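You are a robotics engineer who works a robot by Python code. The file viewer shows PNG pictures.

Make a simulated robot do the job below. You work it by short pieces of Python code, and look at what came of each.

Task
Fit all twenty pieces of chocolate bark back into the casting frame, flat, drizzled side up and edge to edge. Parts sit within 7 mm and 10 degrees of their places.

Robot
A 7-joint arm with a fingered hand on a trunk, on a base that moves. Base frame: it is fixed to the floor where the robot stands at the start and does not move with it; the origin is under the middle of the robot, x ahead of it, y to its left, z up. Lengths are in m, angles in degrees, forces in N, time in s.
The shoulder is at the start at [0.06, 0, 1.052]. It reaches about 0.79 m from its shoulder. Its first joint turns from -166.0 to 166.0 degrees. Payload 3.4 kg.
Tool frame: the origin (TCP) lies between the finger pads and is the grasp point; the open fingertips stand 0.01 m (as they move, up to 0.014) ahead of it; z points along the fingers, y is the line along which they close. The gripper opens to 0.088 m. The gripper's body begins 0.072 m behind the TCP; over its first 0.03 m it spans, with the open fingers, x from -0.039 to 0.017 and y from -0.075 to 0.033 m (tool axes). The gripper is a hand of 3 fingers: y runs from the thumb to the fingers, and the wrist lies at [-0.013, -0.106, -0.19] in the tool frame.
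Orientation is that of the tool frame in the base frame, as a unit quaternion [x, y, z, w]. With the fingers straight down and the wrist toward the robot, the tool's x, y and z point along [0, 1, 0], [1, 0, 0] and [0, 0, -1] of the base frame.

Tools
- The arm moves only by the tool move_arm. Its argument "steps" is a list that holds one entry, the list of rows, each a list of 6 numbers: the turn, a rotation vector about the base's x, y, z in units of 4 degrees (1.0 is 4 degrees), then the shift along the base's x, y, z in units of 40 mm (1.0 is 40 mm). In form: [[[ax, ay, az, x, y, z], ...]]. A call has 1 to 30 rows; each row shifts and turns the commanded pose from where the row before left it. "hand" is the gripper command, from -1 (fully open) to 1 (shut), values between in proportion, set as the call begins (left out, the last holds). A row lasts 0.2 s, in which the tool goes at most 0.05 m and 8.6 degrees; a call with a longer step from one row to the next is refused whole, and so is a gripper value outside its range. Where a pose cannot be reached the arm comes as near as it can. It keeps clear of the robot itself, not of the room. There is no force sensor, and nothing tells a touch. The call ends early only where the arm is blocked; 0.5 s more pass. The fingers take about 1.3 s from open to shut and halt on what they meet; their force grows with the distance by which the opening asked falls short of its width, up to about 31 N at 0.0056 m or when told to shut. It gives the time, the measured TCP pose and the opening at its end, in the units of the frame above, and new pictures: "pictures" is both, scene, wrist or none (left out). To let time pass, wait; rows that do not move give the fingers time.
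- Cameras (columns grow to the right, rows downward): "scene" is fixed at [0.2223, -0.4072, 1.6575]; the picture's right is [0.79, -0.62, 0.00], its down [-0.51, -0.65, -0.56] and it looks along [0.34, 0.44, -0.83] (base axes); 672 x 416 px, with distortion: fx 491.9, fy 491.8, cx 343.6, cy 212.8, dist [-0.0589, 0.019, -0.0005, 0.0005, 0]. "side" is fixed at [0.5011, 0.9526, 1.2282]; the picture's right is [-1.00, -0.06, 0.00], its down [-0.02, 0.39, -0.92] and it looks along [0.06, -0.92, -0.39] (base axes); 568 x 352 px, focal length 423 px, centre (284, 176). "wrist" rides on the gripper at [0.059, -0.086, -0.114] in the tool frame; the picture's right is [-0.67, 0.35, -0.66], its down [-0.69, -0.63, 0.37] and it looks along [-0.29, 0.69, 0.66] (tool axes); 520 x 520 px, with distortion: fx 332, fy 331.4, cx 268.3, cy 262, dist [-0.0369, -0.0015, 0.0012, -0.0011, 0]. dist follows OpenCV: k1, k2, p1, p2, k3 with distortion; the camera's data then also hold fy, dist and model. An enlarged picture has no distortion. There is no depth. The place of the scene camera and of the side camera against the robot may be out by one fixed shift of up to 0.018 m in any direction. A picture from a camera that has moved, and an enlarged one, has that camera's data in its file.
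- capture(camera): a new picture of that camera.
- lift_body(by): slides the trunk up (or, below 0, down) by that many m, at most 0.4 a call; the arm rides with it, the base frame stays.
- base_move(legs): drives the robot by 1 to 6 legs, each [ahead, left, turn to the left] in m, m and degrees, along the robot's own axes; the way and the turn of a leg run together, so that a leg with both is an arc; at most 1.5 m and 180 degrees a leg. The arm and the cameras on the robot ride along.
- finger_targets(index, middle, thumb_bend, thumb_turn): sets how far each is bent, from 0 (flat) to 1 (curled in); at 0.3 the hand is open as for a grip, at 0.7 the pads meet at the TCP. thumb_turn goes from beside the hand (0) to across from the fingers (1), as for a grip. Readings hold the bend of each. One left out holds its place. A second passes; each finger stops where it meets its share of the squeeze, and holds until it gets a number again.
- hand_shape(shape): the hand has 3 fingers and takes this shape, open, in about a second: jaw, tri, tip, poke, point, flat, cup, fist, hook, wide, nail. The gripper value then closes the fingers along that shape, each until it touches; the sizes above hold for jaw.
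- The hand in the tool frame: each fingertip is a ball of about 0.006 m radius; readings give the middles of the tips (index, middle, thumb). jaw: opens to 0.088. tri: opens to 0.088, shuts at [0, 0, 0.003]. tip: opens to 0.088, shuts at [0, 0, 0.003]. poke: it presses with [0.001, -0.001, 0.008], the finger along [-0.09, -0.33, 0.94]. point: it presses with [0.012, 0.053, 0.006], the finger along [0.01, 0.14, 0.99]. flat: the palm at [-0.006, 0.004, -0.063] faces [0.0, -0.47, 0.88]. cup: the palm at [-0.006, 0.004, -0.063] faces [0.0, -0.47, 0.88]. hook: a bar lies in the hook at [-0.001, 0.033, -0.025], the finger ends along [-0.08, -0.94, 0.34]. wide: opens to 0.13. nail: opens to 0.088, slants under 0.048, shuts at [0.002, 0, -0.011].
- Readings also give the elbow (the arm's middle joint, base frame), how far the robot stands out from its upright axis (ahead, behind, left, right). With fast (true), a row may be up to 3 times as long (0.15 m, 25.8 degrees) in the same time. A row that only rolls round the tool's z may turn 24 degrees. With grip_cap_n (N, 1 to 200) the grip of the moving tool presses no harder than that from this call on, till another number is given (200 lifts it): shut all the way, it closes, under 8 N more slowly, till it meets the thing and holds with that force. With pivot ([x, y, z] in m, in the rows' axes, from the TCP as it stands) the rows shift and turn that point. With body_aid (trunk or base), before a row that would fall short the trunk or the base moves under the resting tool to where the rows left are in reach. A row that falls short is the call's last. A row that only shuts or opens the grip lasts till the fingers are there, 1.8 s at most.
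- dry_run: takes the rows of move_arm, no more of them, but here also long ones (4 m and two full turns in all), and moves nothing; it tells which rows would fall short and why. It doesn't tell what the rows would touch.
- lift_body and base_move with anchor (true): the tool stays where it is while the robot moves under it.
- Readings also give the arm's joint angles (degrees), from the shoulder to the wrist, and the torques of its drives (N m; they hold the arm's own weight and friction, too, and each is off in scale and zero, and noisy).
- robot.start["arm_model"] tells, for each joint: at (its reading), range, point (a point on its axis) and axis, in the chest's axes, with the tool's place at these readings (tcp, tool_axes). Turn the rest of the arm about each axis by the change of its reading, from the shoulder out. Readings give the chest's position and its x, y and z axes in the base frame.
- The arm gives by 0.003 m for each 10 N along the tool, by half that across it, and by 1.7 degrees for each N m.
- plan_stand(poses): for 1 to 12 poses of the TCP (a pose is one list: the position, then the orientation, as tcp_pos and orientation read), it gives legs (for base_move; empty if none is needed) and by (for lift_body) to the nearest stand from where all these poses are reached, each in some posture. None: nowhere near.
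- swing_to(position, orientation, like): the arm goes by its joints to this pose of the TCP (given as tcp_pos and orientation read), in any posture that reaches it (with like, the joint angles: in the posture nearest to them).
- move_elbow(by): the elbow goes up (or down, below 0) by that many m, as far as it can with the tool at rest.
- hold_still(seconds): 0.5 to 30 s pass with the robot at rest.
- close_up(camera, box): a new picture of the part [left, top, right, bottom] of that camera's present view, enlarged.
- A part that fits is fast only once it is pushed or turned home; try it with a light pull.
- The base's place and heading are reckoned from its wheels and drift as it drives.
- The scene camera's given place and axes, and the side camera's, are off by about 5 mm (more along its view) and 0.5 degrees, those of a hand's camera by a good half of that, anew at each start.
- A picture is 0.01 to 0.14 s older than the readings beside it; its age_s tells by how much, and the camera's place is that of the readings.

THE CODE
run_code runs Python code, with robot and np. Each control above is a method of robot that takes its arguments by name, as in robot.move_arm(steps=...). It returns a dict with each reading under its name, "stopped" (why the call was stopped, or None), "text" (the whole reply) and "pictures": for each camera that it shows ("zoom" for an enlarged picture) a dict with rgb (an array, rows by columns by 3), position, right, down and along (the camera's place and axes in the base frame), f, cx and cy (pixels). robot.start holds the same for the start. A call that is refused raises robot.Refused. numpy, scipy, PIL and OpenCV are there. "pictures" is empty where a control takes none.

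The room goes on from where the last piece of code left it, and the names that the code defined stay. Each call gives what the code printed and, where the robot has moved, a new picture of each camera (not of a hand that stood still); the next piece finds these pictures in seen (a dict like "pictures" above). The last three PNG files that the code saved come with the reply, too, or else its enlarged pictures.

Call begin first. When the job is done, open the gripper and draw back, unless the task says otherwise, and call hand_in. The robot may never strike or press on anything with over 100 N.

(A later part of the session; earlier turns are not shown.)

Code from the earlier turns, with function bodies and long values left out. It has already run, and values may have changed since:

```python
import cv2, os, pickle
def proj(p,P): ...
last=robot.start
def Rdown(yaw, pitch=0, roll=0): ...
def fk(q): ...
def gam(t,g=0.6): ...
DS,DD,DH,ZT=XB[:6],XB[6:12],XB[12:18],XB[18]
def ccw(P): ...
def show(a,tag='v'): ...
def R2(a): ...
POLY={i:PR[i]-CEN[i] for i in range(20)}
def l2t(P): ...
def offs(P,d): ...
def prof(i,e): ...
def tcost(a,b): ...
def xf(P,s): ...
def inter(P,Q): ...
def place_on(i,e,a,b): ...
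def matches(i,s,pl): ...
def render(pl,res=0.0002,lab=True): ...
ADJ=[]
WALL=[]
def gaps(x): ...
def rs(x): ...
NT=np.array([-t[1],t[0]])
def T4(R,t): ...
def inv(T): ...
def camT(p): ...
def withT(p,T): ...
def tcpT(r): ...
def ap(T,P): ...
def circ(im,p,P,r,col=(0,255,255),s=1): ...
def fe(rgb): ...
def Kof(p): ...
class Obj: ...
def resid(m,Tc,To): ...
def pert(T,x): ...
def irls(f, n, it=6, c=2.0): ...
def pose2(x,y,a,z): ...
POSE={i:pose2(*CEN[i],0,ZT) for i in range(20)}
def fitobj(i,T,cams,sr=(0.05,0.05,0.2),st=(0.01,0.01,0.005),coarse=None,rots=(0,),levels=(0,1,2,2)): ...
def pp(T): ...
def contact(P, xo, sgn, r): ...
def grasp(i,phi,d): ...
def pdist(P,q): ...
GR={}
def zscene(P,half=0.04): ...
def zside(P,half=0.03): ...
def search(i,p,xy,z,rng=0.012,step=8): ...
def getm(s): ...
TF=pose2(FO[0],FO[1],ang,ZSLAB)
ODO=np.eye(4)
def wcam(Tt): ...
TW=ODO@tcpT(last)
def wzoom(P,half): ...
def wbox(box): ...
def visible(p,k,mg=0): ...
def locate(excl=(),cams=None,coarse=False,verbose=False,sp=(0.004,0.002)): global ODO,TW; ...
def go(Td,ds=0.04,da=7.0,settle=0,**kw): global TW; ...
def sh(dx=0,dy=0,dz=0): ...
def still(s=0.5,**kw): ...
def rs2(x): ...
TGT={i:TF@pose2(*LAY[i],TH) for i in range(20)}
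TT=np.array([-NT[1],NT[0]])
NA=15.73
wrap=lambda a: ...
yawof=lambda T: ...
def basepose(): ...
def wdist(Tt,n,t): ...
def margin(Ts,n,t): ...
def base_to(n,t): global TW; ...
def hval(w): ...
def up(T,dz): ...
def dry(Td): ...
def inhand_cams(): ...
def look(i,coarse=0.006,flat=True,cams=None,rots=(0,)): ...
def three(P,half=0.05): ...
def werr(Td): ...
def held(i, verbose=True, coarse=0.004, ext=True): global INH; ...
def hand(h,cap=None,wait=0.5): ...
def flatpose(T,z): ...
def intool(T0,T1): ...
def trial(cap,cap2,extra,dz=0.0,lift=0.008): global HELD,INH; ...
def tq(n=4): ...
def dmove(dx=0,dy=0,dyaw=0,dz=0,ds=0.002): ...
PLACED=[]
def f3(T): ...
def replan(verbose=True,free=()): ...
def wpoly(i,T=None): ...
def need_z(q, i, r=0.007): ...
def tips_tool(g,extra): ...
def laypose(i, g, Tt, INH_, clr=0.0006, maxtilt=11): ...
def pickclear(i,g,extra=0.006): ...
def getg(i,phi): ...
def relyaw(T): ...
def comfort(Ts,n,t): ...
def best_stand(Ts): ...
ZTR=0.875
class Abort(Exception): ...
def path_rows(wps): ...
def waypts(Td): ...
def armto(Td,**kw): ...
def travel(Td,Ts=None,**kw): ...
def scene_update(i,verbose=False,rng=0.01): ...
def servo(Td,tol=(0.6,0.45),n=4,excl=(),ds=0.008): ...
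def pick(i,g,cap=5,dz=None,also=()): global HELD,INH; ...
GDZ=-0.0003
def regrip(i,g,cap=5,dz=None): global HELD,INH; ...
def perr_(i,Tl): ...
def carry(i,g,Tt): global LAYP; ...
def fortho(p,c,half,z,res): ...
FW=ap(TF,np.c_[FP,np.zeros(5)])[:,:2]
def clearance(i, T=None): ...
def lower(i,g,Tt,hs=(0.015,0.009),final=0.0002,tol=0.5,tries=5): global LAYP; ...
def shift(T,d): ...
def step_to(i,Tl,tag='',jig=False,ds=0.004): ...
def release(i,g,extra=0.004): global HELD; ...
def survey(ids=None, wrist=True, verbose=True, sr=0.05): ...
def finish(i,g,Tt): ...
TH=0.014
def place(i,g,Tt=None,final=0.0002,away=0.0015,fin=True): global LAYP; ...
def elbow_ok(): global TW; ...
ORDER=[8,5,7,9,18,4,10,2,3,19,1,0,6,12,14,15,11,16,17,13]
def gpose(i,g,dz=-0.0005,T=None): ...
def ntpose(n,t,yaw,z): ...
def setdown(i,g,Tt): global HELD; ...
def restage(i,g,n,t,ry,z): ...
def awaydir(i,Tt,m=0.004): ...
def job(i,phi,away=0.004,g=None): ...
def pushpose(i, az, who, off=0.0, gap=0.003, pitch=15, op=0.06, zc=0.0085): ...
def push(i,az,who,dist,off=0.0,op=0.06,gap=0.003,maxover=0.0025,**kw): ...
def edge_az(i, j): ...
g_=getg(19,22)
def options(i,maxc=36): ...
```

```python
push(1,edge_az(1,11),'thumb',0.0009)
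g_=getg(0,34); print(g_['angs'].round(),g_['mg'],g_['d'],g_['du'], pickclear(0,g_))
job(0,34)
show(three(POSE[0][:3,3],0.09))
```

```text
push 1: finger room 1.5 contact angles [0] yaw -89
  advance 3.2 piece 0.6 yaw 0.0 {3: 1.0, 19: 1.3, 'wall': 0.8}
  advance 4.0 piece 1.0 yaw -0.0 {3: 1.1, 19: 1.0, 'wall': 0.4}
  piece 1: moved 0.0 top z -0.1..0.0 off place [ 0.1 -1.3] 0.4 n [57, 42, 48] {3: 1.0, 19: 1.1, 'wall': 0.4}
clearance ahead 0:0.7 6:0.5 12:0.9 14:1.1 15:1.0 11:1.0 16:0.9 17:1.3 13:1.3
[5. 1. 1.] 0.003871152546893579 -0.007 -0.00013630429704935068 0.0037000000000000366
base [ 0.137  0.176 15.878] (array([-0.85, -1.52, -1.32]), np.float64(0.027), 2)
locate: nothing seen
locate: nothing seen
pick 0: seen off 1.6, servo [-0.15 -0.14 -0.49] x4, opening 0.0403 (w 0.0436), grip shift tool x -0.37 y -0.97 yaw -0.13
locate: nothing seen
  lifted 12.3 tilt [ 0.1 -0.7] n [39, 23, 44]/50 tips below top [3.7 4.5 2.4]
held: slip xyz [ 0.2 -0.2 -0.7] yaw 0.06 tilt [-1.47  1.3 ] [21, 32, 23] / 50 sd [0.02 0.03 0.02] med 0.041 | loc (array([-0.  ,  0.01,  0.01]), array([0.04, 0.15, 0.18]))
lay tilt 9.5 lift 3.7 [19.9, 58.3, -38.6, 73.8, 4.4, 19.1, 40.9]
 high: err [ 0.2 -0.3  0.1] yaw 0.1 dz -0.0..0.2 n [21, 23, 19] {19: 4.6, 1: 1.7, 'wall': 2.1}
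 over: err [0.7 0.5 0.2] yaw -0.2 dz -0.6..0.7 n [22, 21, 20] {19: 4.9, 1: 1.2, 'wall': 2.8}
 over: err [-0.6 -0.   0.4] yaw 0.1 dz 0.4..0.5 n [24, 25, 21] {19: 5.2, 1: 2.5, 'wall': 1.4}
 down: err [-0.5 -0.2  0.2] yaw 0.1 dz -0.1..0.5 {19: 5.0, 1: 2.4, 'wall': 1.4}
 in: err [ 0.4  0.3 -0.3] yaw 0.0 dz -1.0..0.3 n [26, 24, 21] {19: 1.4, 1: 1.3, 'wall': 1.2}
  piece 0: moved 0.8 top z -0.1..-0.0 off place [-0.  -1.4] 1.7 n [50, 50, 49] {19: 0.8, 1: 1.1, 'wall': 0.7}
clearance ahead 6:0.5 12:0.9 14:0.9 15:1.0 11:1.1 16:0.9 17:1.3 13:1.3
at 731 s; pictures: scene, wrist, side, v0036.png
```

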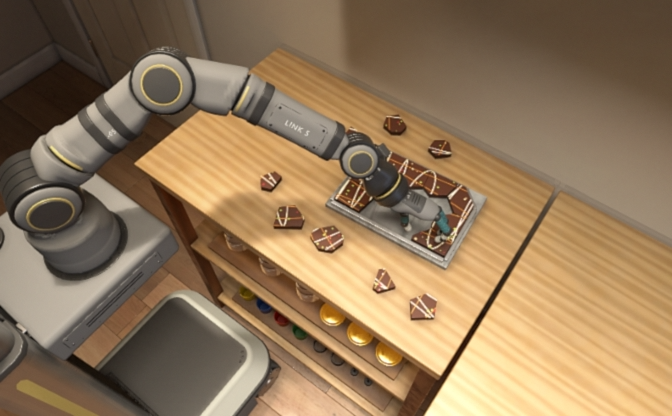

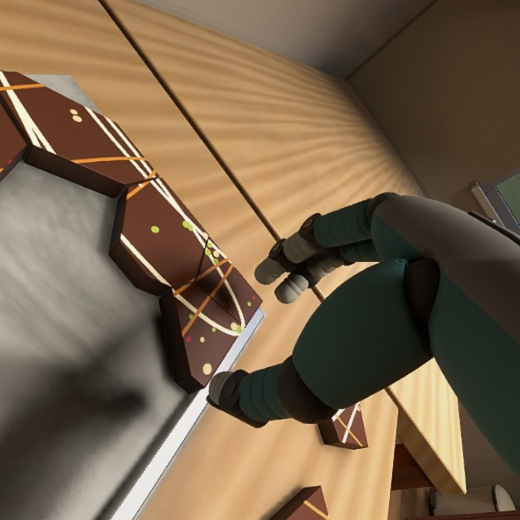

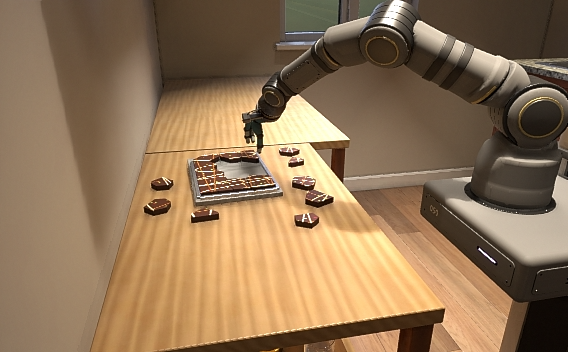

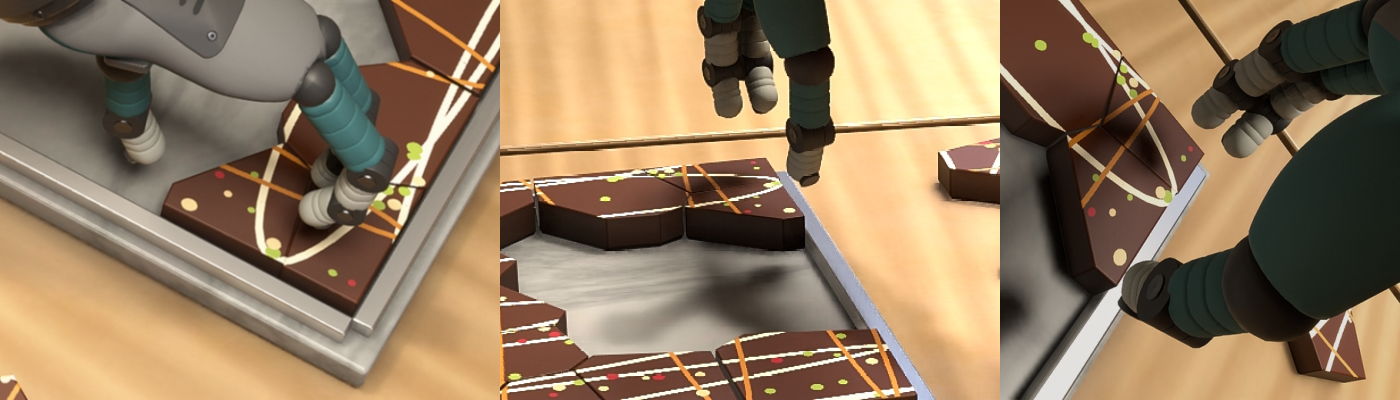

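```python
job(6,-50)
x_,mg=replan(free=[6]); print('6 should move',((x_[6]-f3(POSE[6]))[:2]*1000).round(1),clearance(6,TGT[6]),'12:',clearance(12,TGT[12]))
replan(); print(clearance(12,TGT[12]))
show(three(POSE[6][:3,3],0.09))
```

```text
base [ 0.135  0.085 15.837] (array([-0.29, -0.31, -1.79]), np.float64(0.037), 11)
pick 6: seen off 0.2, servo [-0.42 -0.25  0.02] x3, opening 0.027 (w 0.0304), grip shift tool x 0.43 y -3.49 yaw 1.86
  lifted 11.3 tilt [-1.7 -1.2] n [27, 42, 17]/43 tips below top [3.7 3.7 3.9]
held: slip xyz [ 0.4  0.2 -0.5] yaw -0.79 tilt [1.02 0.92] [23, 16, 31] / 43 sd [0.02 0.02 0.01] med 0.035 | loc (array([ 0., -0., -0.]), array([0.02, 0.02, 0.02]))
lay tilt -5.0 lift 0.0 [72.6, 52.7, 37.8, 78.7, 0.4, 42.8, -73.2]
 high: err [-1.   0.1 -0.1] yaw 0.1 dz -0.2..-0.0 n [23, 10, 30] {0: 2.8, 'wall': 1.3}
 over: err [ 0.7 -0.7  0.2] yaw 0.1 dz 0.2..0.3 n [23, 10, 30] {0: 1.3, 'wall': 2.6}
 over: err [-0.3  0.5  0.2] yaw 0.1 dz 0.0..0.3 n [23, 8, 29] {0: 2.9, 'wall': 2.1}
 down: err [ 0.3  0.4 -0.2] yaw 1.5 dz -0.2..-0.0 {0: 2.2, 'wall': 1.9}
 in: err [-0.  -0.3  0.1] yaw -0.6 dz -0.2..0.4 n [23, 3, 29] {0: 1.1, 'wall': 0.4}
  piece 6: moved 0.8 top z -0.0..0.1 off place [ 0.  -1.9] 0.9 n [26, 43, 28] {0: 0.7, 'wall': 0.9}
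clearance ahead 12:0.9 14:0.8 15:1.0 11:1.1 16:0.9 17:1.1 13:1.2
clearance ahead 6:0.5 12:0.9 14:0.9 15:1.0 11:1.1 16:0.9 17:1.3 13:1.3
6 should move [-0.8  0.3] {0: 1.2, 'wall': 0.5} 12: {8: 1.6, 6: 2.2, 'wall': 0.9}
clearance ahead 12:0.9 14:0.8 15:1.0 11:1.1 16:0.9 17:1.1 13:1.2
{8: 1.7, 6: 2.1, 'wall': 0.9}
at 767 s; pictures: scene, wrist, side, v0037.png
```

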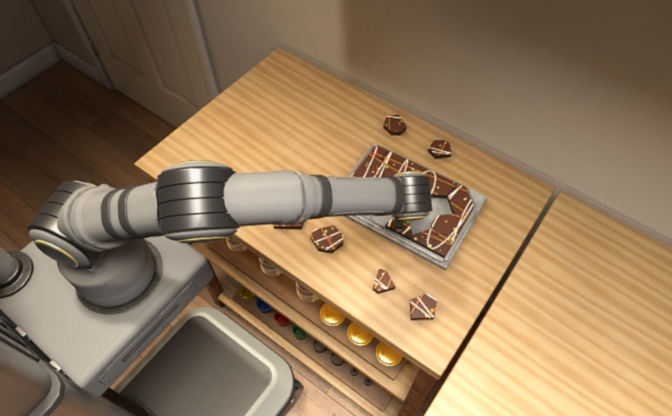

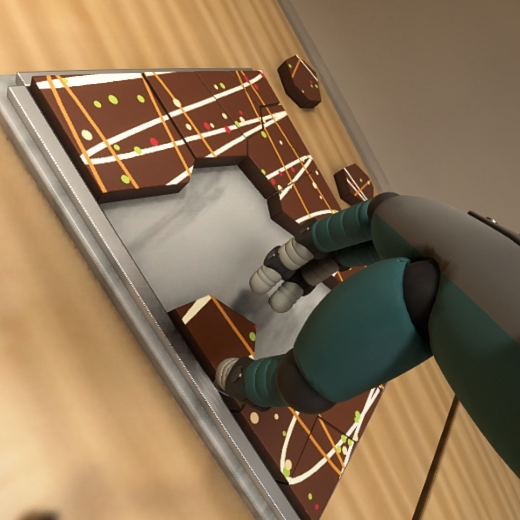

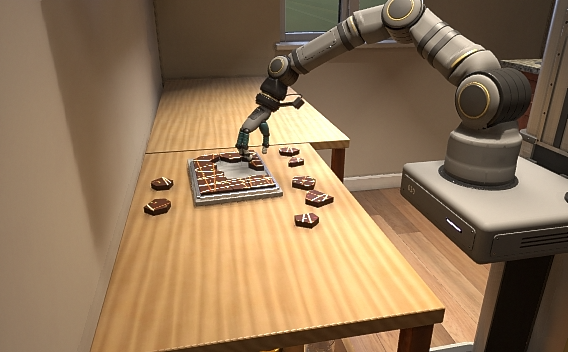

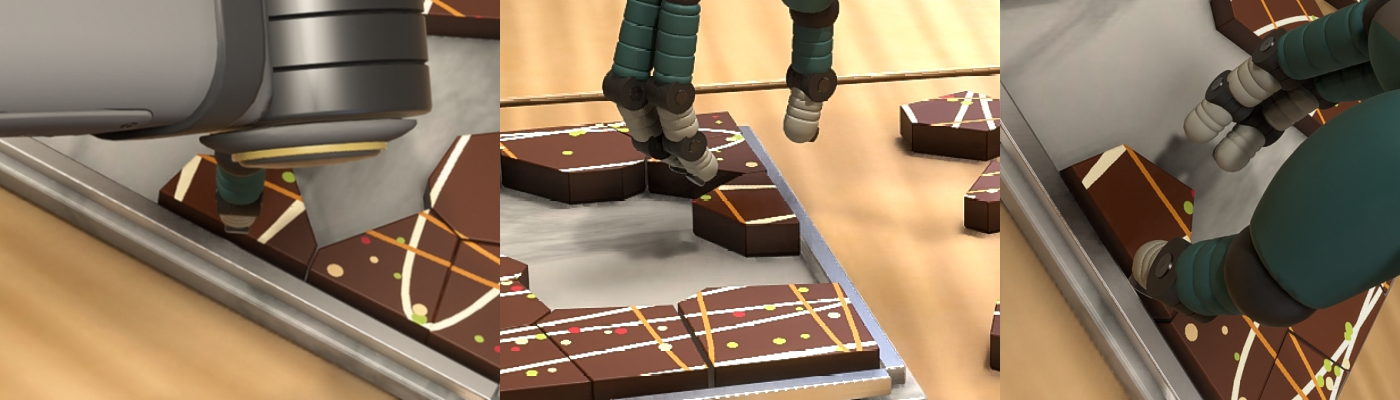

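```python
print(pickclear(12,getg(12,56),0.008))
job(12,56)
show(three(POSE[12][:3,3],0.09))
```

```text
0.0037000000000000366
locate: nothing seen
base [ 0.105  0.127 15.725] None
pick 12: seen off 0.2, servo [-0.29  0.36 -0.04] x3, opening 0.0458 (w 0.0489), grip shift tool x -0.12 y -2.73 yaw 0.36
  lifted 11.8 tilt [-0.8 -0.3] n [61, 0, 43]/88 tips below top [5.8 3.8 3. ]
held: slip xyz [0.4 0.1 0.2] yaw 0.07 tilt [1.87 0.17] [67, 24, 79] / 88 sd [0.01 0.01 0.01] med 0.051 | loc (array([ 0.,  0., -0.]), array([0.02, 0.01, 0.03]))
lay tilt -4.5 lift 0.0 [65.2, 53.2, 33.9, 75.6, 0.3, 37.9, -57.5]
 high: err [ 0.1  0.3 -0. ] yaw -0.2 dz -0.1..0.1 n [69, 26, 83] {8: 1.7, 6: 2.2, 'wall': 2.2}
 over: err [-0.2 -0.4  1.1] yaw 1.1 dz 0.5..1.8 n [69, 25, 84] {8: 2.0, 6: 1.5, 'wall': 1.0}
 over: err [-0.5  0.6 -0.5] yaw -0.2 dz -1.0..-0.1 n [71, 25, 84] {8: 1.3, 6: 2.5, 'wall': 1.7}
 over: err [-0.1  0.5 -0.2] yaw -0.4 dz -0.4..-0.1 n [71, 27, 84] {8: 1.3, 6: 2.4, 'wall': 2.0}
 over: err [ 0.6 -0.7 -0.1] yaw -0.4 dz -0.3..0.1 n [71, 27, 84] {8: 2.6, 6: 1.1, 'wall': 2.2}
 over: err [-0.   0.6  0. ] yaw -0.5 dz -0.1..0.2 n [69, 25, 84] {8: 1.2, 6: 2.5, 'wall': 2.0}
 over: err [-0.3  0.1  0.1] yaw 0.0 dz -0.0..0.3 n [69, 23, 84] {8: 1.8, 6: 2.0, 'wall': 1.7}
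 down: err [ 0.1 -0.5  0.1] yaw 1.0 dz -0.0..0.3 {8: 2.1, 6: 1.4, 'wall': 1.3}
 in: err [ 0.3 -0.3 -0.4] yaw -0.3 dz -0.6..-0.3 n [71, 26, 84] {8: 1.9, 6: 1.8, 'wall': 1.2}
  piece 12: moved 1.1 top z -0.0..0.0 off place [ 0.6 -0.9] 0.1 n [46, 86, 74] {8: 1.8, 6: 1.9, 'wall': 1.8}
clearance ahead 14:0.8 15:0.9 11:1.0 16:0.8 17:0.9 13:0.9
at 806 s; pictures: scene, wrist, side, v0038.png
```

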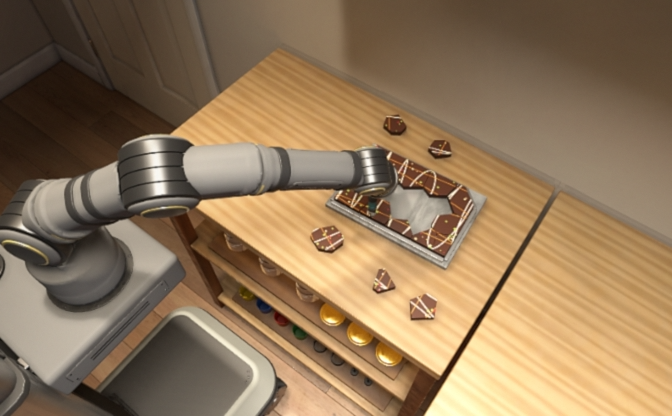

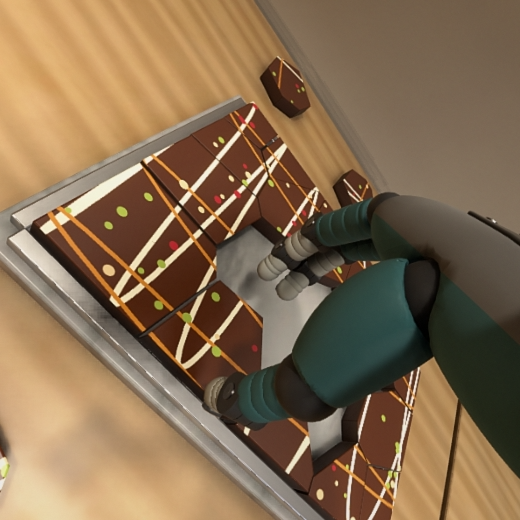

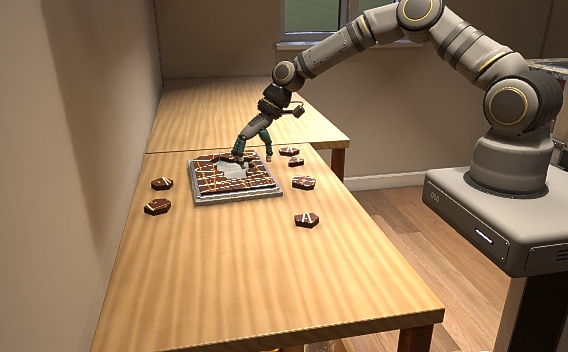

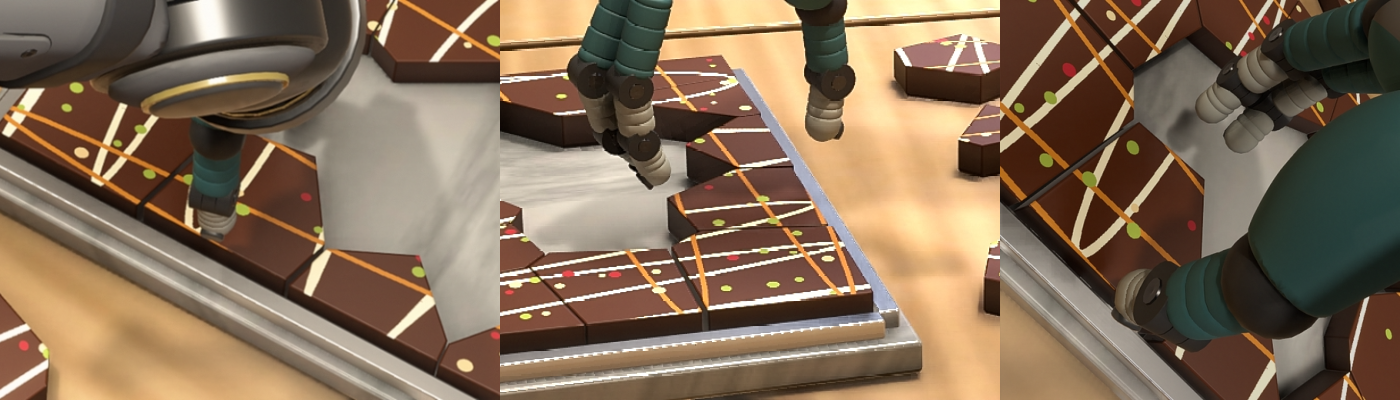

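```python
push(12,edge_az(12,13),'fingers',0.0016)
def park():
    n0,t0,_=basepose(); go(sh(dz=max(0.001,ZTR-TW[2,3]))); armto(T4(Rdown(NA-45),np.r_[0.60*NT+max(t0-0.05,0.05)*TT,0.93])); still(); locate(coarse=True)
park(); survey(verbose=False)
def roomtable():
    x,mg=replan(False); g1,g2=gaps(x.ravel())
    for i in ORDER:
        if i not in PLACED: print(i,' '.join(f'{a+b-i}:{g1[2*k]*1000:.1f}/{g1[2*k+1]*1000:.1f}' for k,(a,e,b,f) in enumerate(ADJ) if i in (a,b)))
    print('walls',' '.join(f'{a}:{g2[2*k]*1000:.1f}/{g2[2*k+1]*1000:.1f}' for k,(a,e,kk) in enumerate(WALL)))
roomtable()
def topview():
    ps=[zscene(ap(TF,[a,b,TH]),0.055) for a in (-0.045,0.045) for b in (-0.085,0,0.085)]; res=0.00028; hx,hy=0.102,0.142
    r,c=np.mgrid[0:int(2*hx/res),0:int(2*hy/res)]; L=ap(TF,np.stack([hx-(r+.5)*res,hy-(c+.5)*res,np.full(r.shape,TH)],-1).reshape(-1,3)); acc=0;W=0
    for p in ps:
        uv=proj(p,L).reshape(*r.shape,2).astype(np.float32); w=np.clip(np.minimum(np.minimum(uv[...,0],672-uv[...,0]),np.minimum(uv[...,1],416-uv[...,1]))-2,0,40)[...,None]
        acc=acc+w*cv2.remap(p['rgb'],uv[...,0]-.5,uv[...,1]-.5,cv2.INTER_CUBIC); W=W+w
    return gam(acc/np.maximum(W,1e-6),0.8)
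show(topview())
```

```text
push 12: finger room 1.5 contact angles [0, 0] yaw 12
  advance 3.6 piece -0.0 yaw -0.0 {8: 1.9, 6: 1.9, 'wall': 1.8}
  advance 4.7 piece 0.9 yaw -0.4 {8: 2.4, 6: 1.4, 'wall': 1.0}
  advance 5.2 piece 1.4 yaw -0.1 {8: 2.2, 6: 1.5, 'wall': 0.5}
  piece 12: moved 0.1 top z -0.0..0.0 off place [-0.8 -1. ] 0.1 n [51, 87, 84] {8: 2.3, 6: 1.5, 'wall': 0.4}
clearance ahead 14:0.8 15:1.0 11:1.0 16:0.9 17:1.2 13:1.3
14 0:1.0/2.0 1:0.9/0.8 6:0.9/0.8 11:1.3/1.1 17:1.5/1.5
15 1:1.7/1.7 2:2.5/2.8 3:1.0/1.0 11:1.1/1.2 16:1.4/1.2
11 1:1.1/1.1 15:1.1/1.2 14:1.3/1.1 17:1.4/1.3 16:1.4/1.4
16 2:0.9/1.1 10:2.3/2.3 11:1.4/1.4 13:1.7/1.5 15:1.4/1.2 17:1.5/1.4
17 6:1.2/1.4 11:1.4/1.3 12:1.2/1.2 13:2.1/1.8 14:1.5/1.5 16:1.5/1.4
13 4:2.3/2.2 5:1.7/1.3 8:1.4/1.5 10:1.7/1.4 12:2.0/1.7 17:2.1/1.8 16:1.7/1.5
walls 0:0.8/2.2 1:0.4/0.5 2:0.8/0.9 3:1.1/1.0 3:0.7/0.5 3:1.0/1.0 4:1.2/1.0 5:1.0/1.7 6:0.9/1.7 7:1.5/1.5 7:0.7/0.8 8:1.1/0.9 8:1.3/0.8 9:1.3/1.2 10:1.1/1.0 12:0.4/0.6 18:1.1/0.7 19:1.2/1.4 19:0.4/0.9
at 821 s; pictures: scene, wrist, side, v0039.png
```

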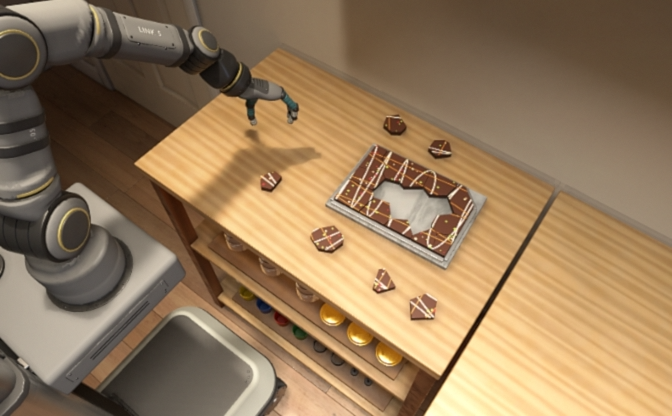

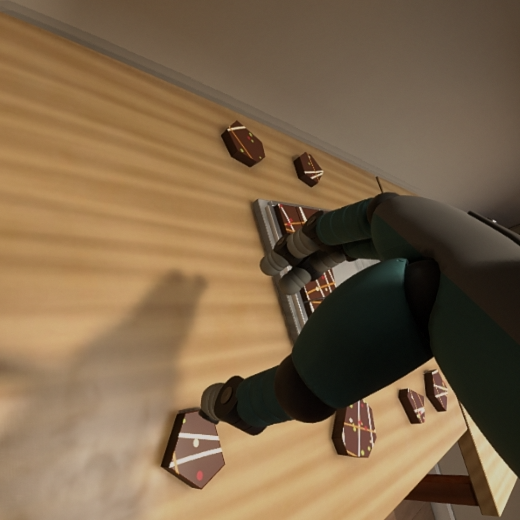

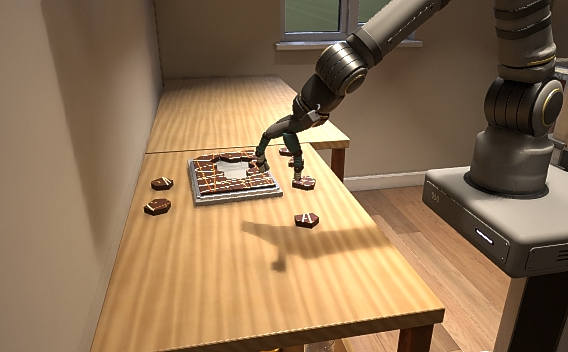

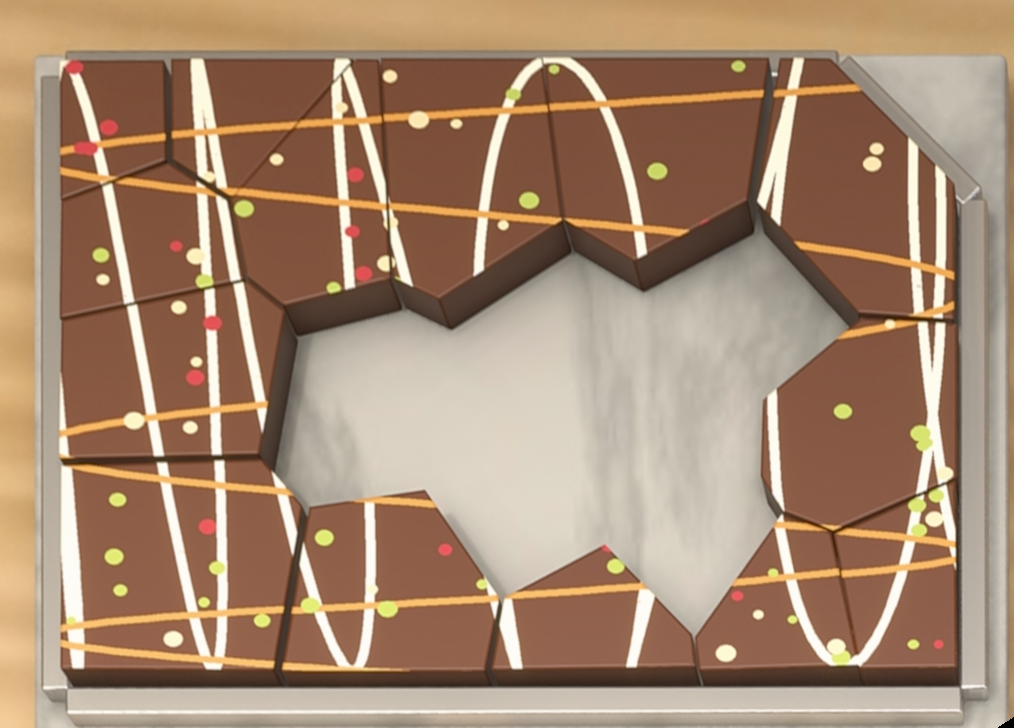

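```python
def footprint(i,T):
    B=ap(T,np.c_[POLY[i],np.full(len(POLY[i]),-TH)]); U=ap(T,np.c_[POLY[i],np.zeros(len(POLY[i]))])
    zb=B[:,2]-B[:,2].min(); s=np.clip((TH-zb)/(U[:,2]-B[:,2]),0,1)   # part that ends up under the neighbours' tops
    Pts=np.vstack([B,B+(U-B)*s[:,None]])[:,:2]; c=Pts.mean(0)
    return B[:,:2],ccw(cv2.convexHull(((Pts-c)*1000).astype(np.float32))[:,0].astype(float)/1000+c)
def clearance(i,T=None):
    T=POSE[i] if T is None else T; B,P=footprint(i,T); out={}
    for j in PLACED:
        if j!=i and np.linalg.norm(POSE[j][:2,3]-T[:2,3])<0.09:
            Q=wpoly(j); d=min(min(pdist(Q,q) for q in P),min(pdist(P,q) for q in Q))
            if d<0.006: out[j]=round(d*1000,1)
    d=min(-pdist(FW,q) for q in B)
    if -0.02<d<0.006: out['wall']=round(d*1000,1)
    return out
def preview(i,phis):
    for ph in phis:
        g_=getg(i,ph); Tq=gpose(i,g_,GDZ,TGT[i]); a,h,Tl=laypose(i,g_,TGT[i],inv(Tq)@TGT[i]); d=awaydir(i,Tl)
        print(i,ph,f"c{g_['cost']:.0f} tilt {a} lift {h*1000:.1f} pick {relyaw(gpose(i,g_)):.0f} ({best_stand([gpose(i,g_,GDZ)])[2]:.1f}) place {relyaw(Tq):.0f} ({best_stand([Tl@inv(TGT[i])@Tq])[2]:.1f})",clearance(i,Tl),'away',(d*1000).round(1),clearance(i,shift(Tl,d)))
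preview(14,[-2,24,160,138]); preview(15,[-118,-88,42])
show(np.zeros((8,8,3)))
```

```text
14 -2 c21 tilt 13.0 lift 2.1 pick -18 (1.0) place -113 (1.0) {1: 1.3, 0: 2.1, 6: -0.3} away [2.2 2. ] {1: 0.8, 0: 4.6, 6: 0.8}
14 24 c34 tilt 13.0 lift 0.3 pick 8 (1.0) place -87 (0.8) {1: 1.8, 0: 2.0, 6: -1.5} away [2.7 1.2] {1: 0.4, 0: 4.0, 6: 0.5}
14 160 c32 tilt -13.0 lift 1.2 pick 144 (-1.0) place 49 (1.0) {1: 1.0, 0: 1.9, 6: 0.7} away [1.8 2.4] {1: 1.1, 0: 4.7, 6: 1.2}
14 138 c34 tilt -13.0 lift 1.6 pick 122 (-0.4) place 27 (1.0) {1: 0.4, 0: 1.5, 6: 0.9} away [2.  3.5] {1: 0.9, 0: 5.4, 6: 1.1}
15 -118 c14 tilt 13.0 lift 0.3 pick -134 (1.0) place -36 (0.7) {2: 2.7, 3: 2.0, 1: 1.1} away [-2.7  3. ] {2: 2.4, 3: 5.8, 1: 2.3}
15 -88 c25 tilt 12.5 lift 0.0 pick -104 (0.8) place -6 (1.0) {2: 3.1, 3: 1.5, 1: -0.3} away [-0.9  2.9] {2: 1.7, 3: 3.7, 1: 1.7}
15 42 c26 tilt -12.0 lift 0.0 pick 26 (1.0) place 124 (-0.3) {2: 2.6, 3: 1.9, 1: 1.7} away [-0.4  0.9] {2: 2.2, 3: 2.7, 1: 2.3}
at 821 s; pictures: v0040.png
```

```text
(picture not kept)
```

```python
VERB=False
restage(14,getg(14,-2),0.62,0.02,-90,ZT)
VERB=True
job(14,160)
show(three(POSE[14][:3,3],0.09))
```

```text
pick 14: seen off 0.1, servo [-0.13 -0.44 -0.28] x1, opening 0.0319 (w 0.0369), grip shift tool x 0.39 y -2.16 yaw 1.94
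  lifted 12.3 tilt [1.4 1.8] n [46, 5, 46]/46 tips below top [3.3 3.5 2.8]
set down, shift tool x 0.30 y 0.15 yaw 0.10 [24]
base [ 0.135 -0.025 15.749] (array([-1.24,  1.12,  0.95]), np.float64(0.026), 6)
pick 14: seen off 0.1, servo [ 0.33  0.08 -0.38] x1, opening 0.0315 (w 0.0351), grip shift tool x -0.66 y -1.53 yaw 0.82
  lifted 11.6 tilt [-0.3 -1. ] n [18, 0, 0]/46 tips below top [3.4 3.6 2.6]
held: slip xyz [0.2 0.1 0.1] yaw 0.17 tilt [-0.88  1.26] [31, 24, 19] / 46 sd [0.02 0.02 0.03] med 0.026 | loc (array([-0., -0., -0.]), array([0.01, 0.01, 0.02]))
lay tilt -13.0 lift 1.5 [60.8, 54.5, 40.4, 73.6, -10.2, 58.3, -79.2]
 high: err [-0.1 -0.3 -0. ] yaw -0.3 dz -0.0..-0.0 n [29, 23, 19] {1: 1.0, 0: 4.4, 6: 1.2}
 over: err [-0.2 -0.5  0.2] yaw 0.2 dz 0.2..0.3 n [29, 23, 18] {1: 0.9, 0: 4.2, 6: 1.1}
 down: err [-0.2 -0.5  0.3] yaw 0.2 dz 0.2..0.4 {1: 1.0, 0: 4.3, 6: 1.1}
 in: err [0.6 0.  0.2] yaw 1.7 dz 0.0..0.6 n [28, 21, 17] {1: 0.3, 0: 2.6, 6: 0.9}
 in: err [-0.1 -0.3  0. ] yaw -2.1 dz -0.5..0.6 n [26, 21, 17] {1: 0.9, 0: 0.9, 6: 0.1}
 in: err [-0.5 -0.4 -0. ] yaw -0.5 dz -0.1..0.1 n [29, 16, 20] {1: 1.1, 0: 1.1, 6: 0.4}
 in: err [ 0.3 -0.1  0.4] yaw 0.4 dz -0.0..0.8 n [28, 15, 19] {1: 0.6, 0: 2.1, 6: 0.7}
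  piece 14: moved 1.5 top z -0.2..0.1 off place [0.4 0.1] 1.0 n [32, 36, 35] {1: 1.9, 0: 2.4, 6: -0.3}
  piece 6: moved 0.6 top z -0.0..0.1 off place [-0.4 -1.4] 0.2 n [43, 43, 43] {0: 1.3, 12: 1.1, 14: 0.2, 'wall': 0.8}
clearance ahead 15:1.0 11:1.0 16:0.8 17:0.8 13:1.0
at 882 s; pictures: scene, wrist, side, v0041.png
```

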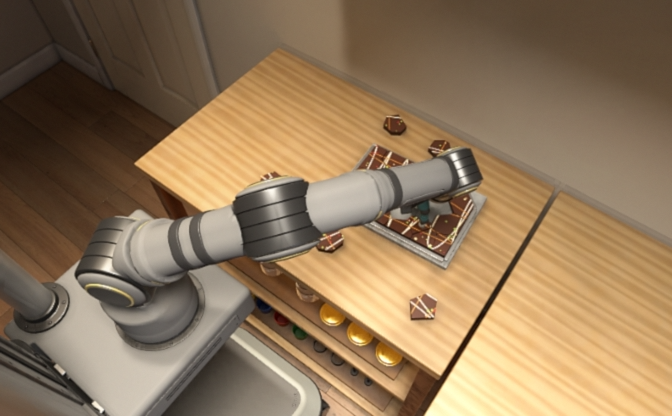

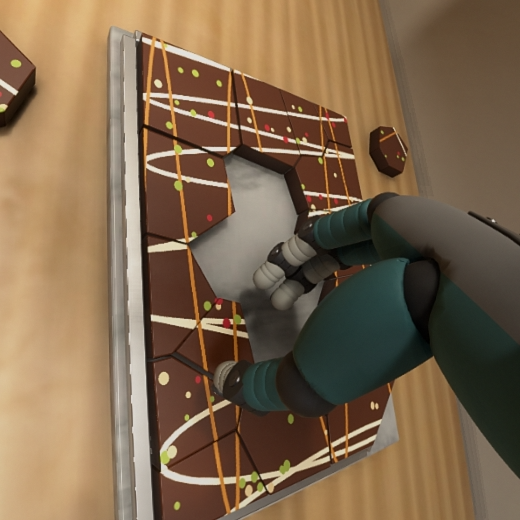

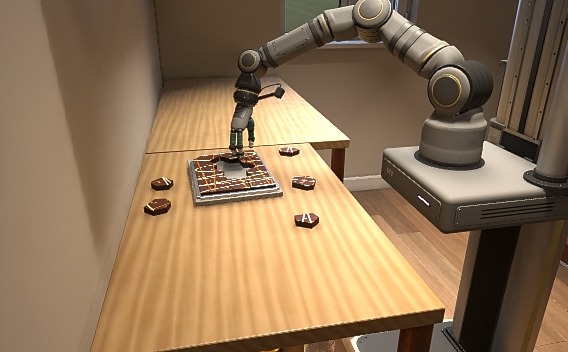

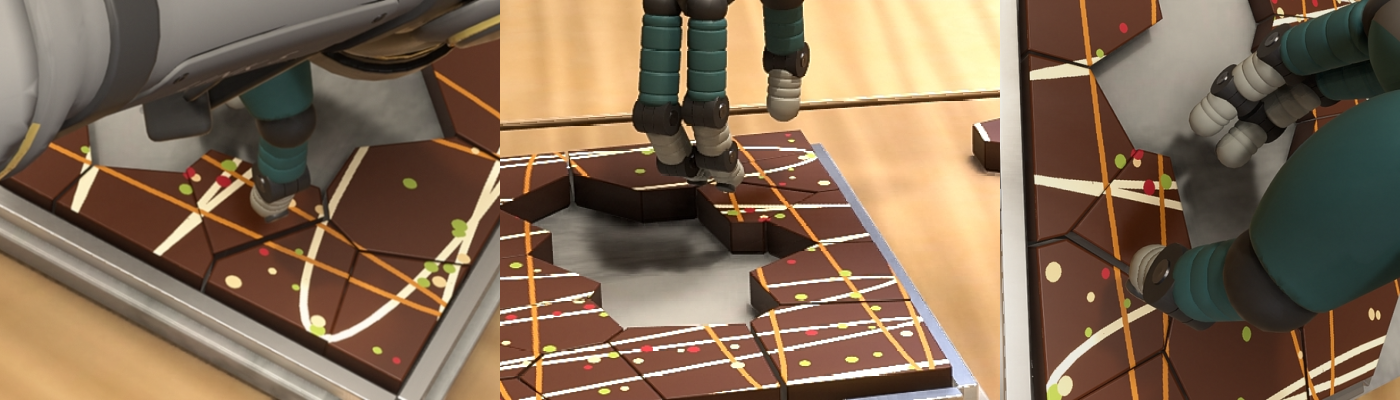

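```python
az=edge_az(14,0)+180
for off in (-0.008,-0.006,-0.004,-0.002,0): print(off,pushpose(14,az,'fingers',off)[1:])
push(14,az,'fingers',0.0017,off=-0.004)
print(pickclear(15,getg(15,-118),0.008))
job(15,-118)
show(three(POSE[15][:3,3],0.09))
```

```text
-0.008 (np.float64(0.0014999999999999458), [28, -21])
-0.006 (np.float64(0.0014999999999999458), [45, -21])
-0.004 (np.float64(0.0014999999999999458), [45, -21])
-0.002 (np.float64(0.0014999999999999458), [45, -21])
0 (np.float64(0.0014999999999999458), [45, -21])
push 14: finger room 1.5 contact angles [45, -21] yaw 57
  advance 3.0 piece 0.0 yaw -0.1 {1: 2.0, 0: 2.3, 6: 0.1}
  advance 4.6 piece 1.0 yaw 0.1 {1: 1.4, 0: 1.3, 6: 0.4}
  advance 5.6 piece 2.1 yaw 1.1 {1: 1.0, 0: 0.6, 6: 0.3}
  piece 14: moved 0.1 top z -0.1..0.1 off place [-0.9 -1.6] 2.1 n [36, 34, 46] {1: 1.1, 0: 0.6, 6: 0.2}
clearance ahead 15:1.0 11:1.0 16:0.9 17:1.2 13:1.4
0.0037000000000000366
go: off by [-1.5  3.   2.8] 0.46
Traceback (most recent call last):
  File "code49", line 13, in job
    pick(i,g,also=also); carry(i,g,TGT[i]); return place(i,g,away=away)
    ~~~~^^^^^^^^^^^^^^^
  File "code38", line 42, in pick
    travel(up(Gp,0.05),[Gp,up(Gp,0.06)]+list(also),hand=hval(g['w']+0.013))
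    ~~~~~~^^^^^^^^^^^^^^^^^^^^^^^^^^^^^^^^^^^^^^^^^^^^^^^^^^^^^^^^^^^^^^^^^
  File "code38", line 26, in travel
    armto(up(Td,max(0,ZTR-Td[2,3])),**kw)
    ~~~~~^^^^^^^^^^^^^^^^^^^^^^^^^^^^^^^^
  File "code38", line 17, in armto
    if not go(B,**kw): raise Abort('move fell short')
                       ^^^^^^^^^^^^^^^^^^^^^^^^^^^^^^
Abort: move fell short
at 897 s; pictures: scene, wrist, side, 2925_zoom.png, 2926_zoom.png, 2928_zoom.png
```

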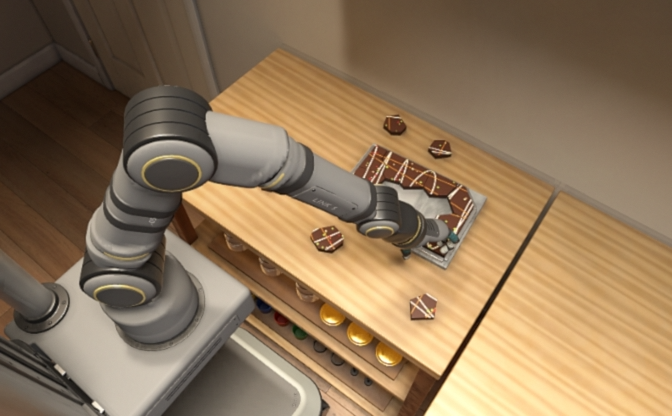

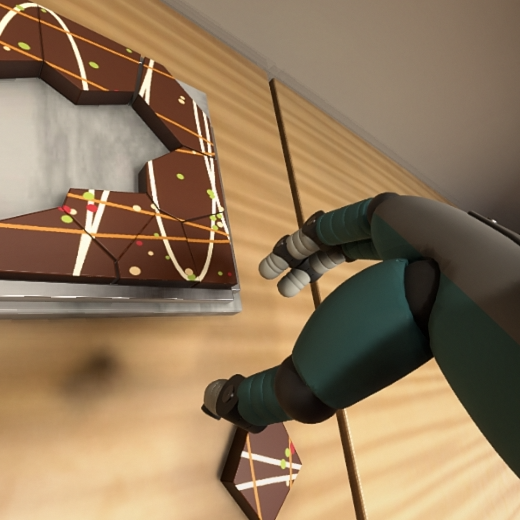

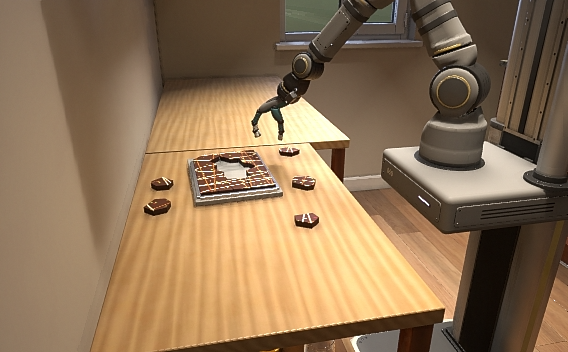

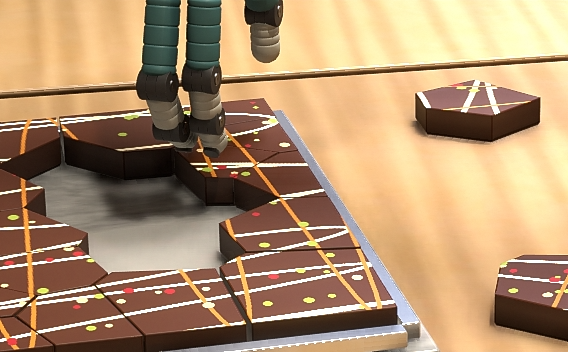

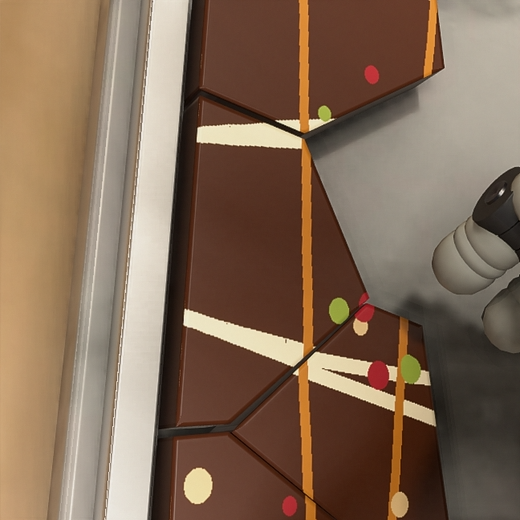

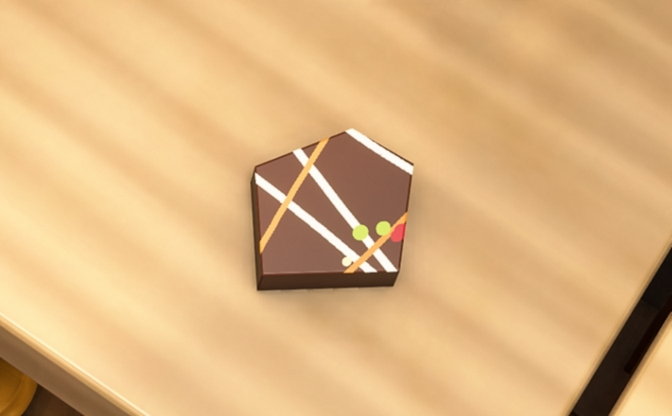

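```python
still(); locate(coarse=True,verbose=False); print(last['joint angles'],last['elbow'],pp(ODO))
job(15,-118)
show(three(POSE[15][:3,3],0.09))
```

```text
[47.2, 22.0, 5.4, 116.8, 10.8, 4.3, -14.9] [0.3053, -0.0299, 1.2757] xyz [-0.1  6.3 -0.4] yaw -1.20 tilt [ 0. -0.]
locate: nothing seen
locate: nothing seen
pick 15: seen off 1.0, servo [-0.08 -0.59  0.12] x4, opening 0.0389 (w 0.0431), grip shift tool x 0.43 y -1.59 yaw 1.82
locate: nothing seen
  lifted 12.2 tilt [-0.5  0.8] n [34, 24, 13]/70 tips below top [3.6 3.4 2.2]
held: slip xyz [ 0.5 -0.3 -0.4] yaw -0.43 tilt [ 1.26 -1.44] [48, 56, 60] / 70 sd [0.02 0.01 0.01] med 0.04 | loc (array([ 0., -0., -0.]), array([0.02, 0.02, 0.03]))
lay tilt 12.5 lift 0.0 [5.7, 39.8, -24.1, 102.4, 0.9, -7.6, 17.7]
 high: err [0.2 0.4 0.8] yaw -0.1 dz 0.7..0.8 n [50, 55, 59] {2: 1.7, 3: 5.7, 1: 2.9}
 over: err [ 0.7  0.  -1.1] yaw -0.1 dz -1.1..-1.0 n [50, 54, 60] {2: 1.7, 3: 5.1, 1: 2.8}
 down: err [-0.1  0.   0.2] yaw -0.1 dz -0.8..1.1 {2: 2.2, 3: 5.7, 1: 2.2}
 in: err [-0.1  0.   0.3] yaw 0.3 dz 0.2..0.5 n [50, 54, 58] {2: 3.1, 3: 2.0, 1: 0.8}
  piece 15: moved 1.4 top z 0.0..0.0 off place [-0.2  0.4] 1.1 n [61, 70, 53] {2: 2.5, 3: 1.9, 1: 1.7}
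clearance ahead 11:0.9 16:0.7 17:0.9 13:0.9
at 928 s; pictures: scene, wrist, side, v0042.png
```

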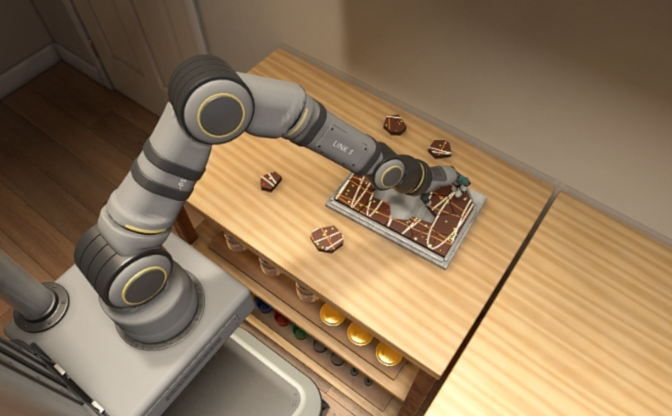

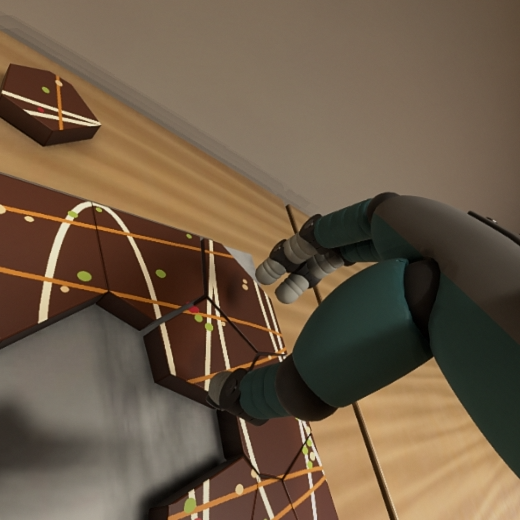

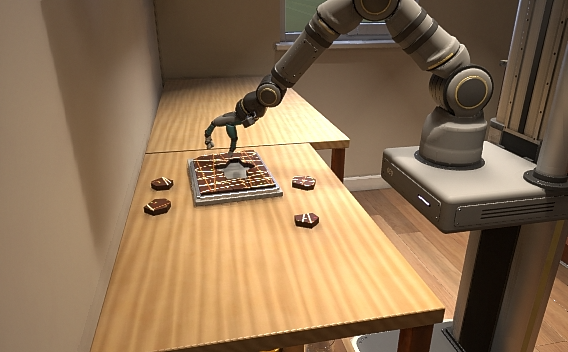

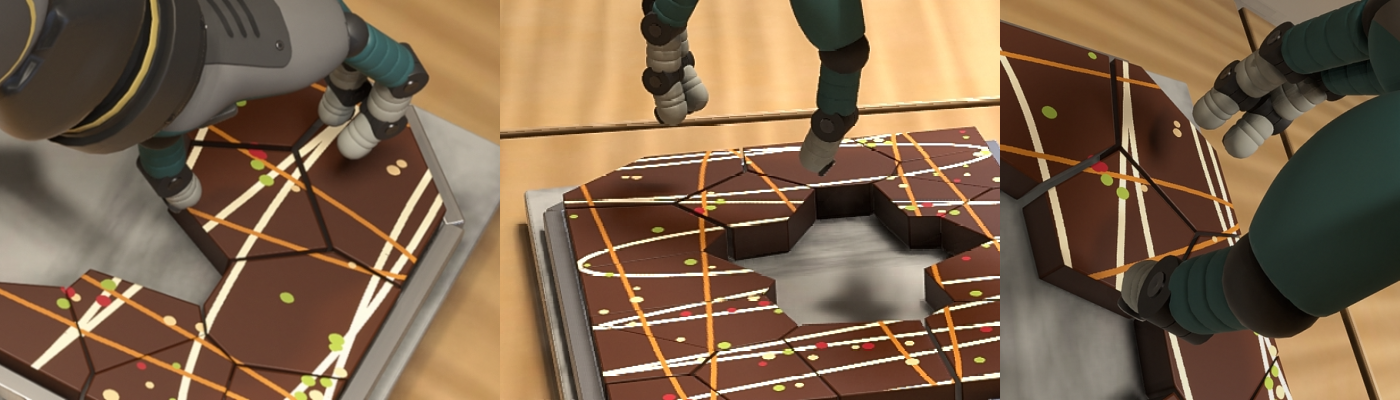

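```python
push(15,edge_az(15,3)+180,'thumb',0.0017)
roomtable()
preview(11,[40,-174,112,-152]); preview(16,[-8,56,-126,-104,-78,-50,178])
show(np.zeros((8,8,3)))
```

```text
push 15: finger room 1.5 contact angles [-20] yaw -43
  advance 2.9 piece 0.0 yaw -0.0 {2: 2.5, 3: 1.9, 1: 1.7}
  advance 4.4 piece 1.3 yaw -0.5 {2: 2.1, 3: 0.8, 1: 2.0}
  advance 5.1 piece 1.7 yaw -0.6 {2: 2.0, 3: 0.4, 1: 2.1}
  piece 15: moved 0.0 top z -0.0..0.0 off place [ 1.1 -0.7] 0.5 n [63, 70, 49] {2: 2.0, 3: 0.5, 1: 2.1}
clearance ahead 11:1.0 16:0.9 17:1.3 13:1.3
11 1:1.0/1.0 15:1.6/1.5 14:3.0/1.8 17:1.3/1.3 16:1.5/1.4
16 2:0.9/1.1 10:2.4/2.3 11:1.5/1.4 13:1.7/1.4 15:1.2/1.2 17:1.5/1.5
17 6:1.3/1.3 11:1.3/1.3 12:1.3/1.3 13:2.2/2.0 14:1.7/2.1 16:1.5/1.5
13 4:2.3/2.3 5:1.8/1.3 8:1.4/1.5 10:1.7/1.4 12:1.9/1.7 17:2.2/2.0 16:1.7/1.4
walls 0:0.7/2.2 1:0.4/0.5 2:0.8/0.9 3:1.1/1.0 3:0.7/0.5 3:1.0/1.0 4:1.2/1.0 5:1.0/1.7 6:0.8/1.0 7:1.5/1.5 7:0.7/0.8 8:1.1/0.9 8:1.3/0.8 9:1.3/1.2 10:1.1/1.0 12:0.4/0.6 18:1.1/0.7 19:1.3/1.5 19:0.4/1.0
11 40 c30 tilt 13.0 lift 0.6 pick 24 (1.0) place -59 (0.4) {1: 1.8, 14: 1.1, 15: 2.1} away [0.2 2. ] {1: 3.7, 14: 2.3, 15: 2.2}
11 -174 c25 tilt -12.0 lift 0.0 pick 170 (-0.5) place 87 (0.8) {1: 2.1, 14: 2.1, 15: 1.6} away [-0.4  2. ] {1: 4.1, 14: 2.7, 15: 2.3}
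11 112 c26 tilt 0.0 lift 10.9 pick 96 (0.9) place 13 (1.0) {1: 1.0, 14: 1.8, 15: 1.5} away [-0.4  2. ] {1: 3.0, 14: 2.4, 15: 2.2}
11 -152 c35 tilt -12.5 lift 0.0 pick -168 (-0.1) place 109 (0.2) {1: 1.9, 14: 1.6, 15: 1.9} away [0. 2.] {1: 3.9, 14: 2.6, 15: 2.2}
16 -8 c11 tilt 13.0 lift 0.0 pick -24 (0.2) place 42 (1.0) {10: 3.4, 2: 1.3, 15: -0.4} away [-1.5  2.6] {10: 2.3, 2: 3.3, 15: 2.6}
16 56 c9 tilt -11.0 lift 0.0 pick 40 (-0.4) place 106 (0.4) {10: 1.5, 2: 1.4, 15: 2.2} away [-1.  -0.1] {10: 2.2, 2: 2.3, 15: 2.5}
16 -126 c18 tilt 11.5 lift 0.0 pick -142 (-3.3) place -76 (1.0) {10: 1.4, 2: 1.4, 15: 2.3} away [-1.  -0.3] {10: 2.2, 2: 2.3, 15: 2.4}
16 -104 c18 tilt 11.0 lift 0.0 pick -120 (-2.7) place -54 (0.7) {10: 2.3, 2: 1.7, 15: 2.0} away [-0.7  0.7] {10: 2.2, 2: 2.6, 15: 3.0}
16 -78 c26 tilt 11.0 lift 0.0 pick -94 (-1.7) place -28 (0.3) {10: 2.5, 2: 1.9, 15: 1.7} away [-0.5  0.9] {10: 2.2, 2: 2.6, 15: 2.7}
16 -50 c27 tilt 12.0 lift 0.0 pick -66 (-0.7) place 0 (0.7) {10: 2.9, 2: 1.9, 15: 1.3} away [-0.1  1. ] {10: 2.2, 2: 2.2, 15: 2.2}
16 178 c13 tilt -13.0 lift 0.0 pick 162 (-4.0) place -132 (0.4) {10: 3.3, 2: 1.2, 15: -0.7} away [-1.5  2.6] {10: 2.2, 2: 3.2, 15: 2.3}
at 941 s; pictures: scene, wrist, side, v0043.png
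```

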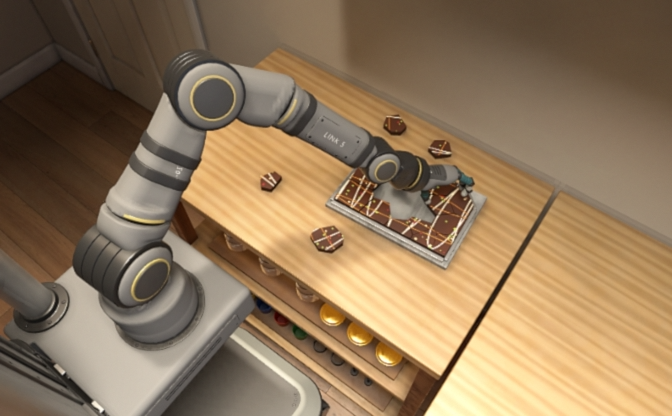

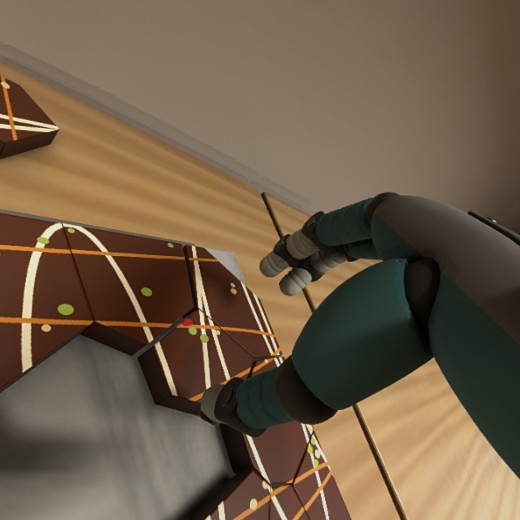

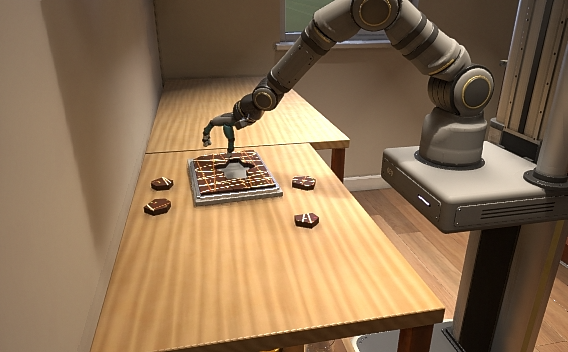

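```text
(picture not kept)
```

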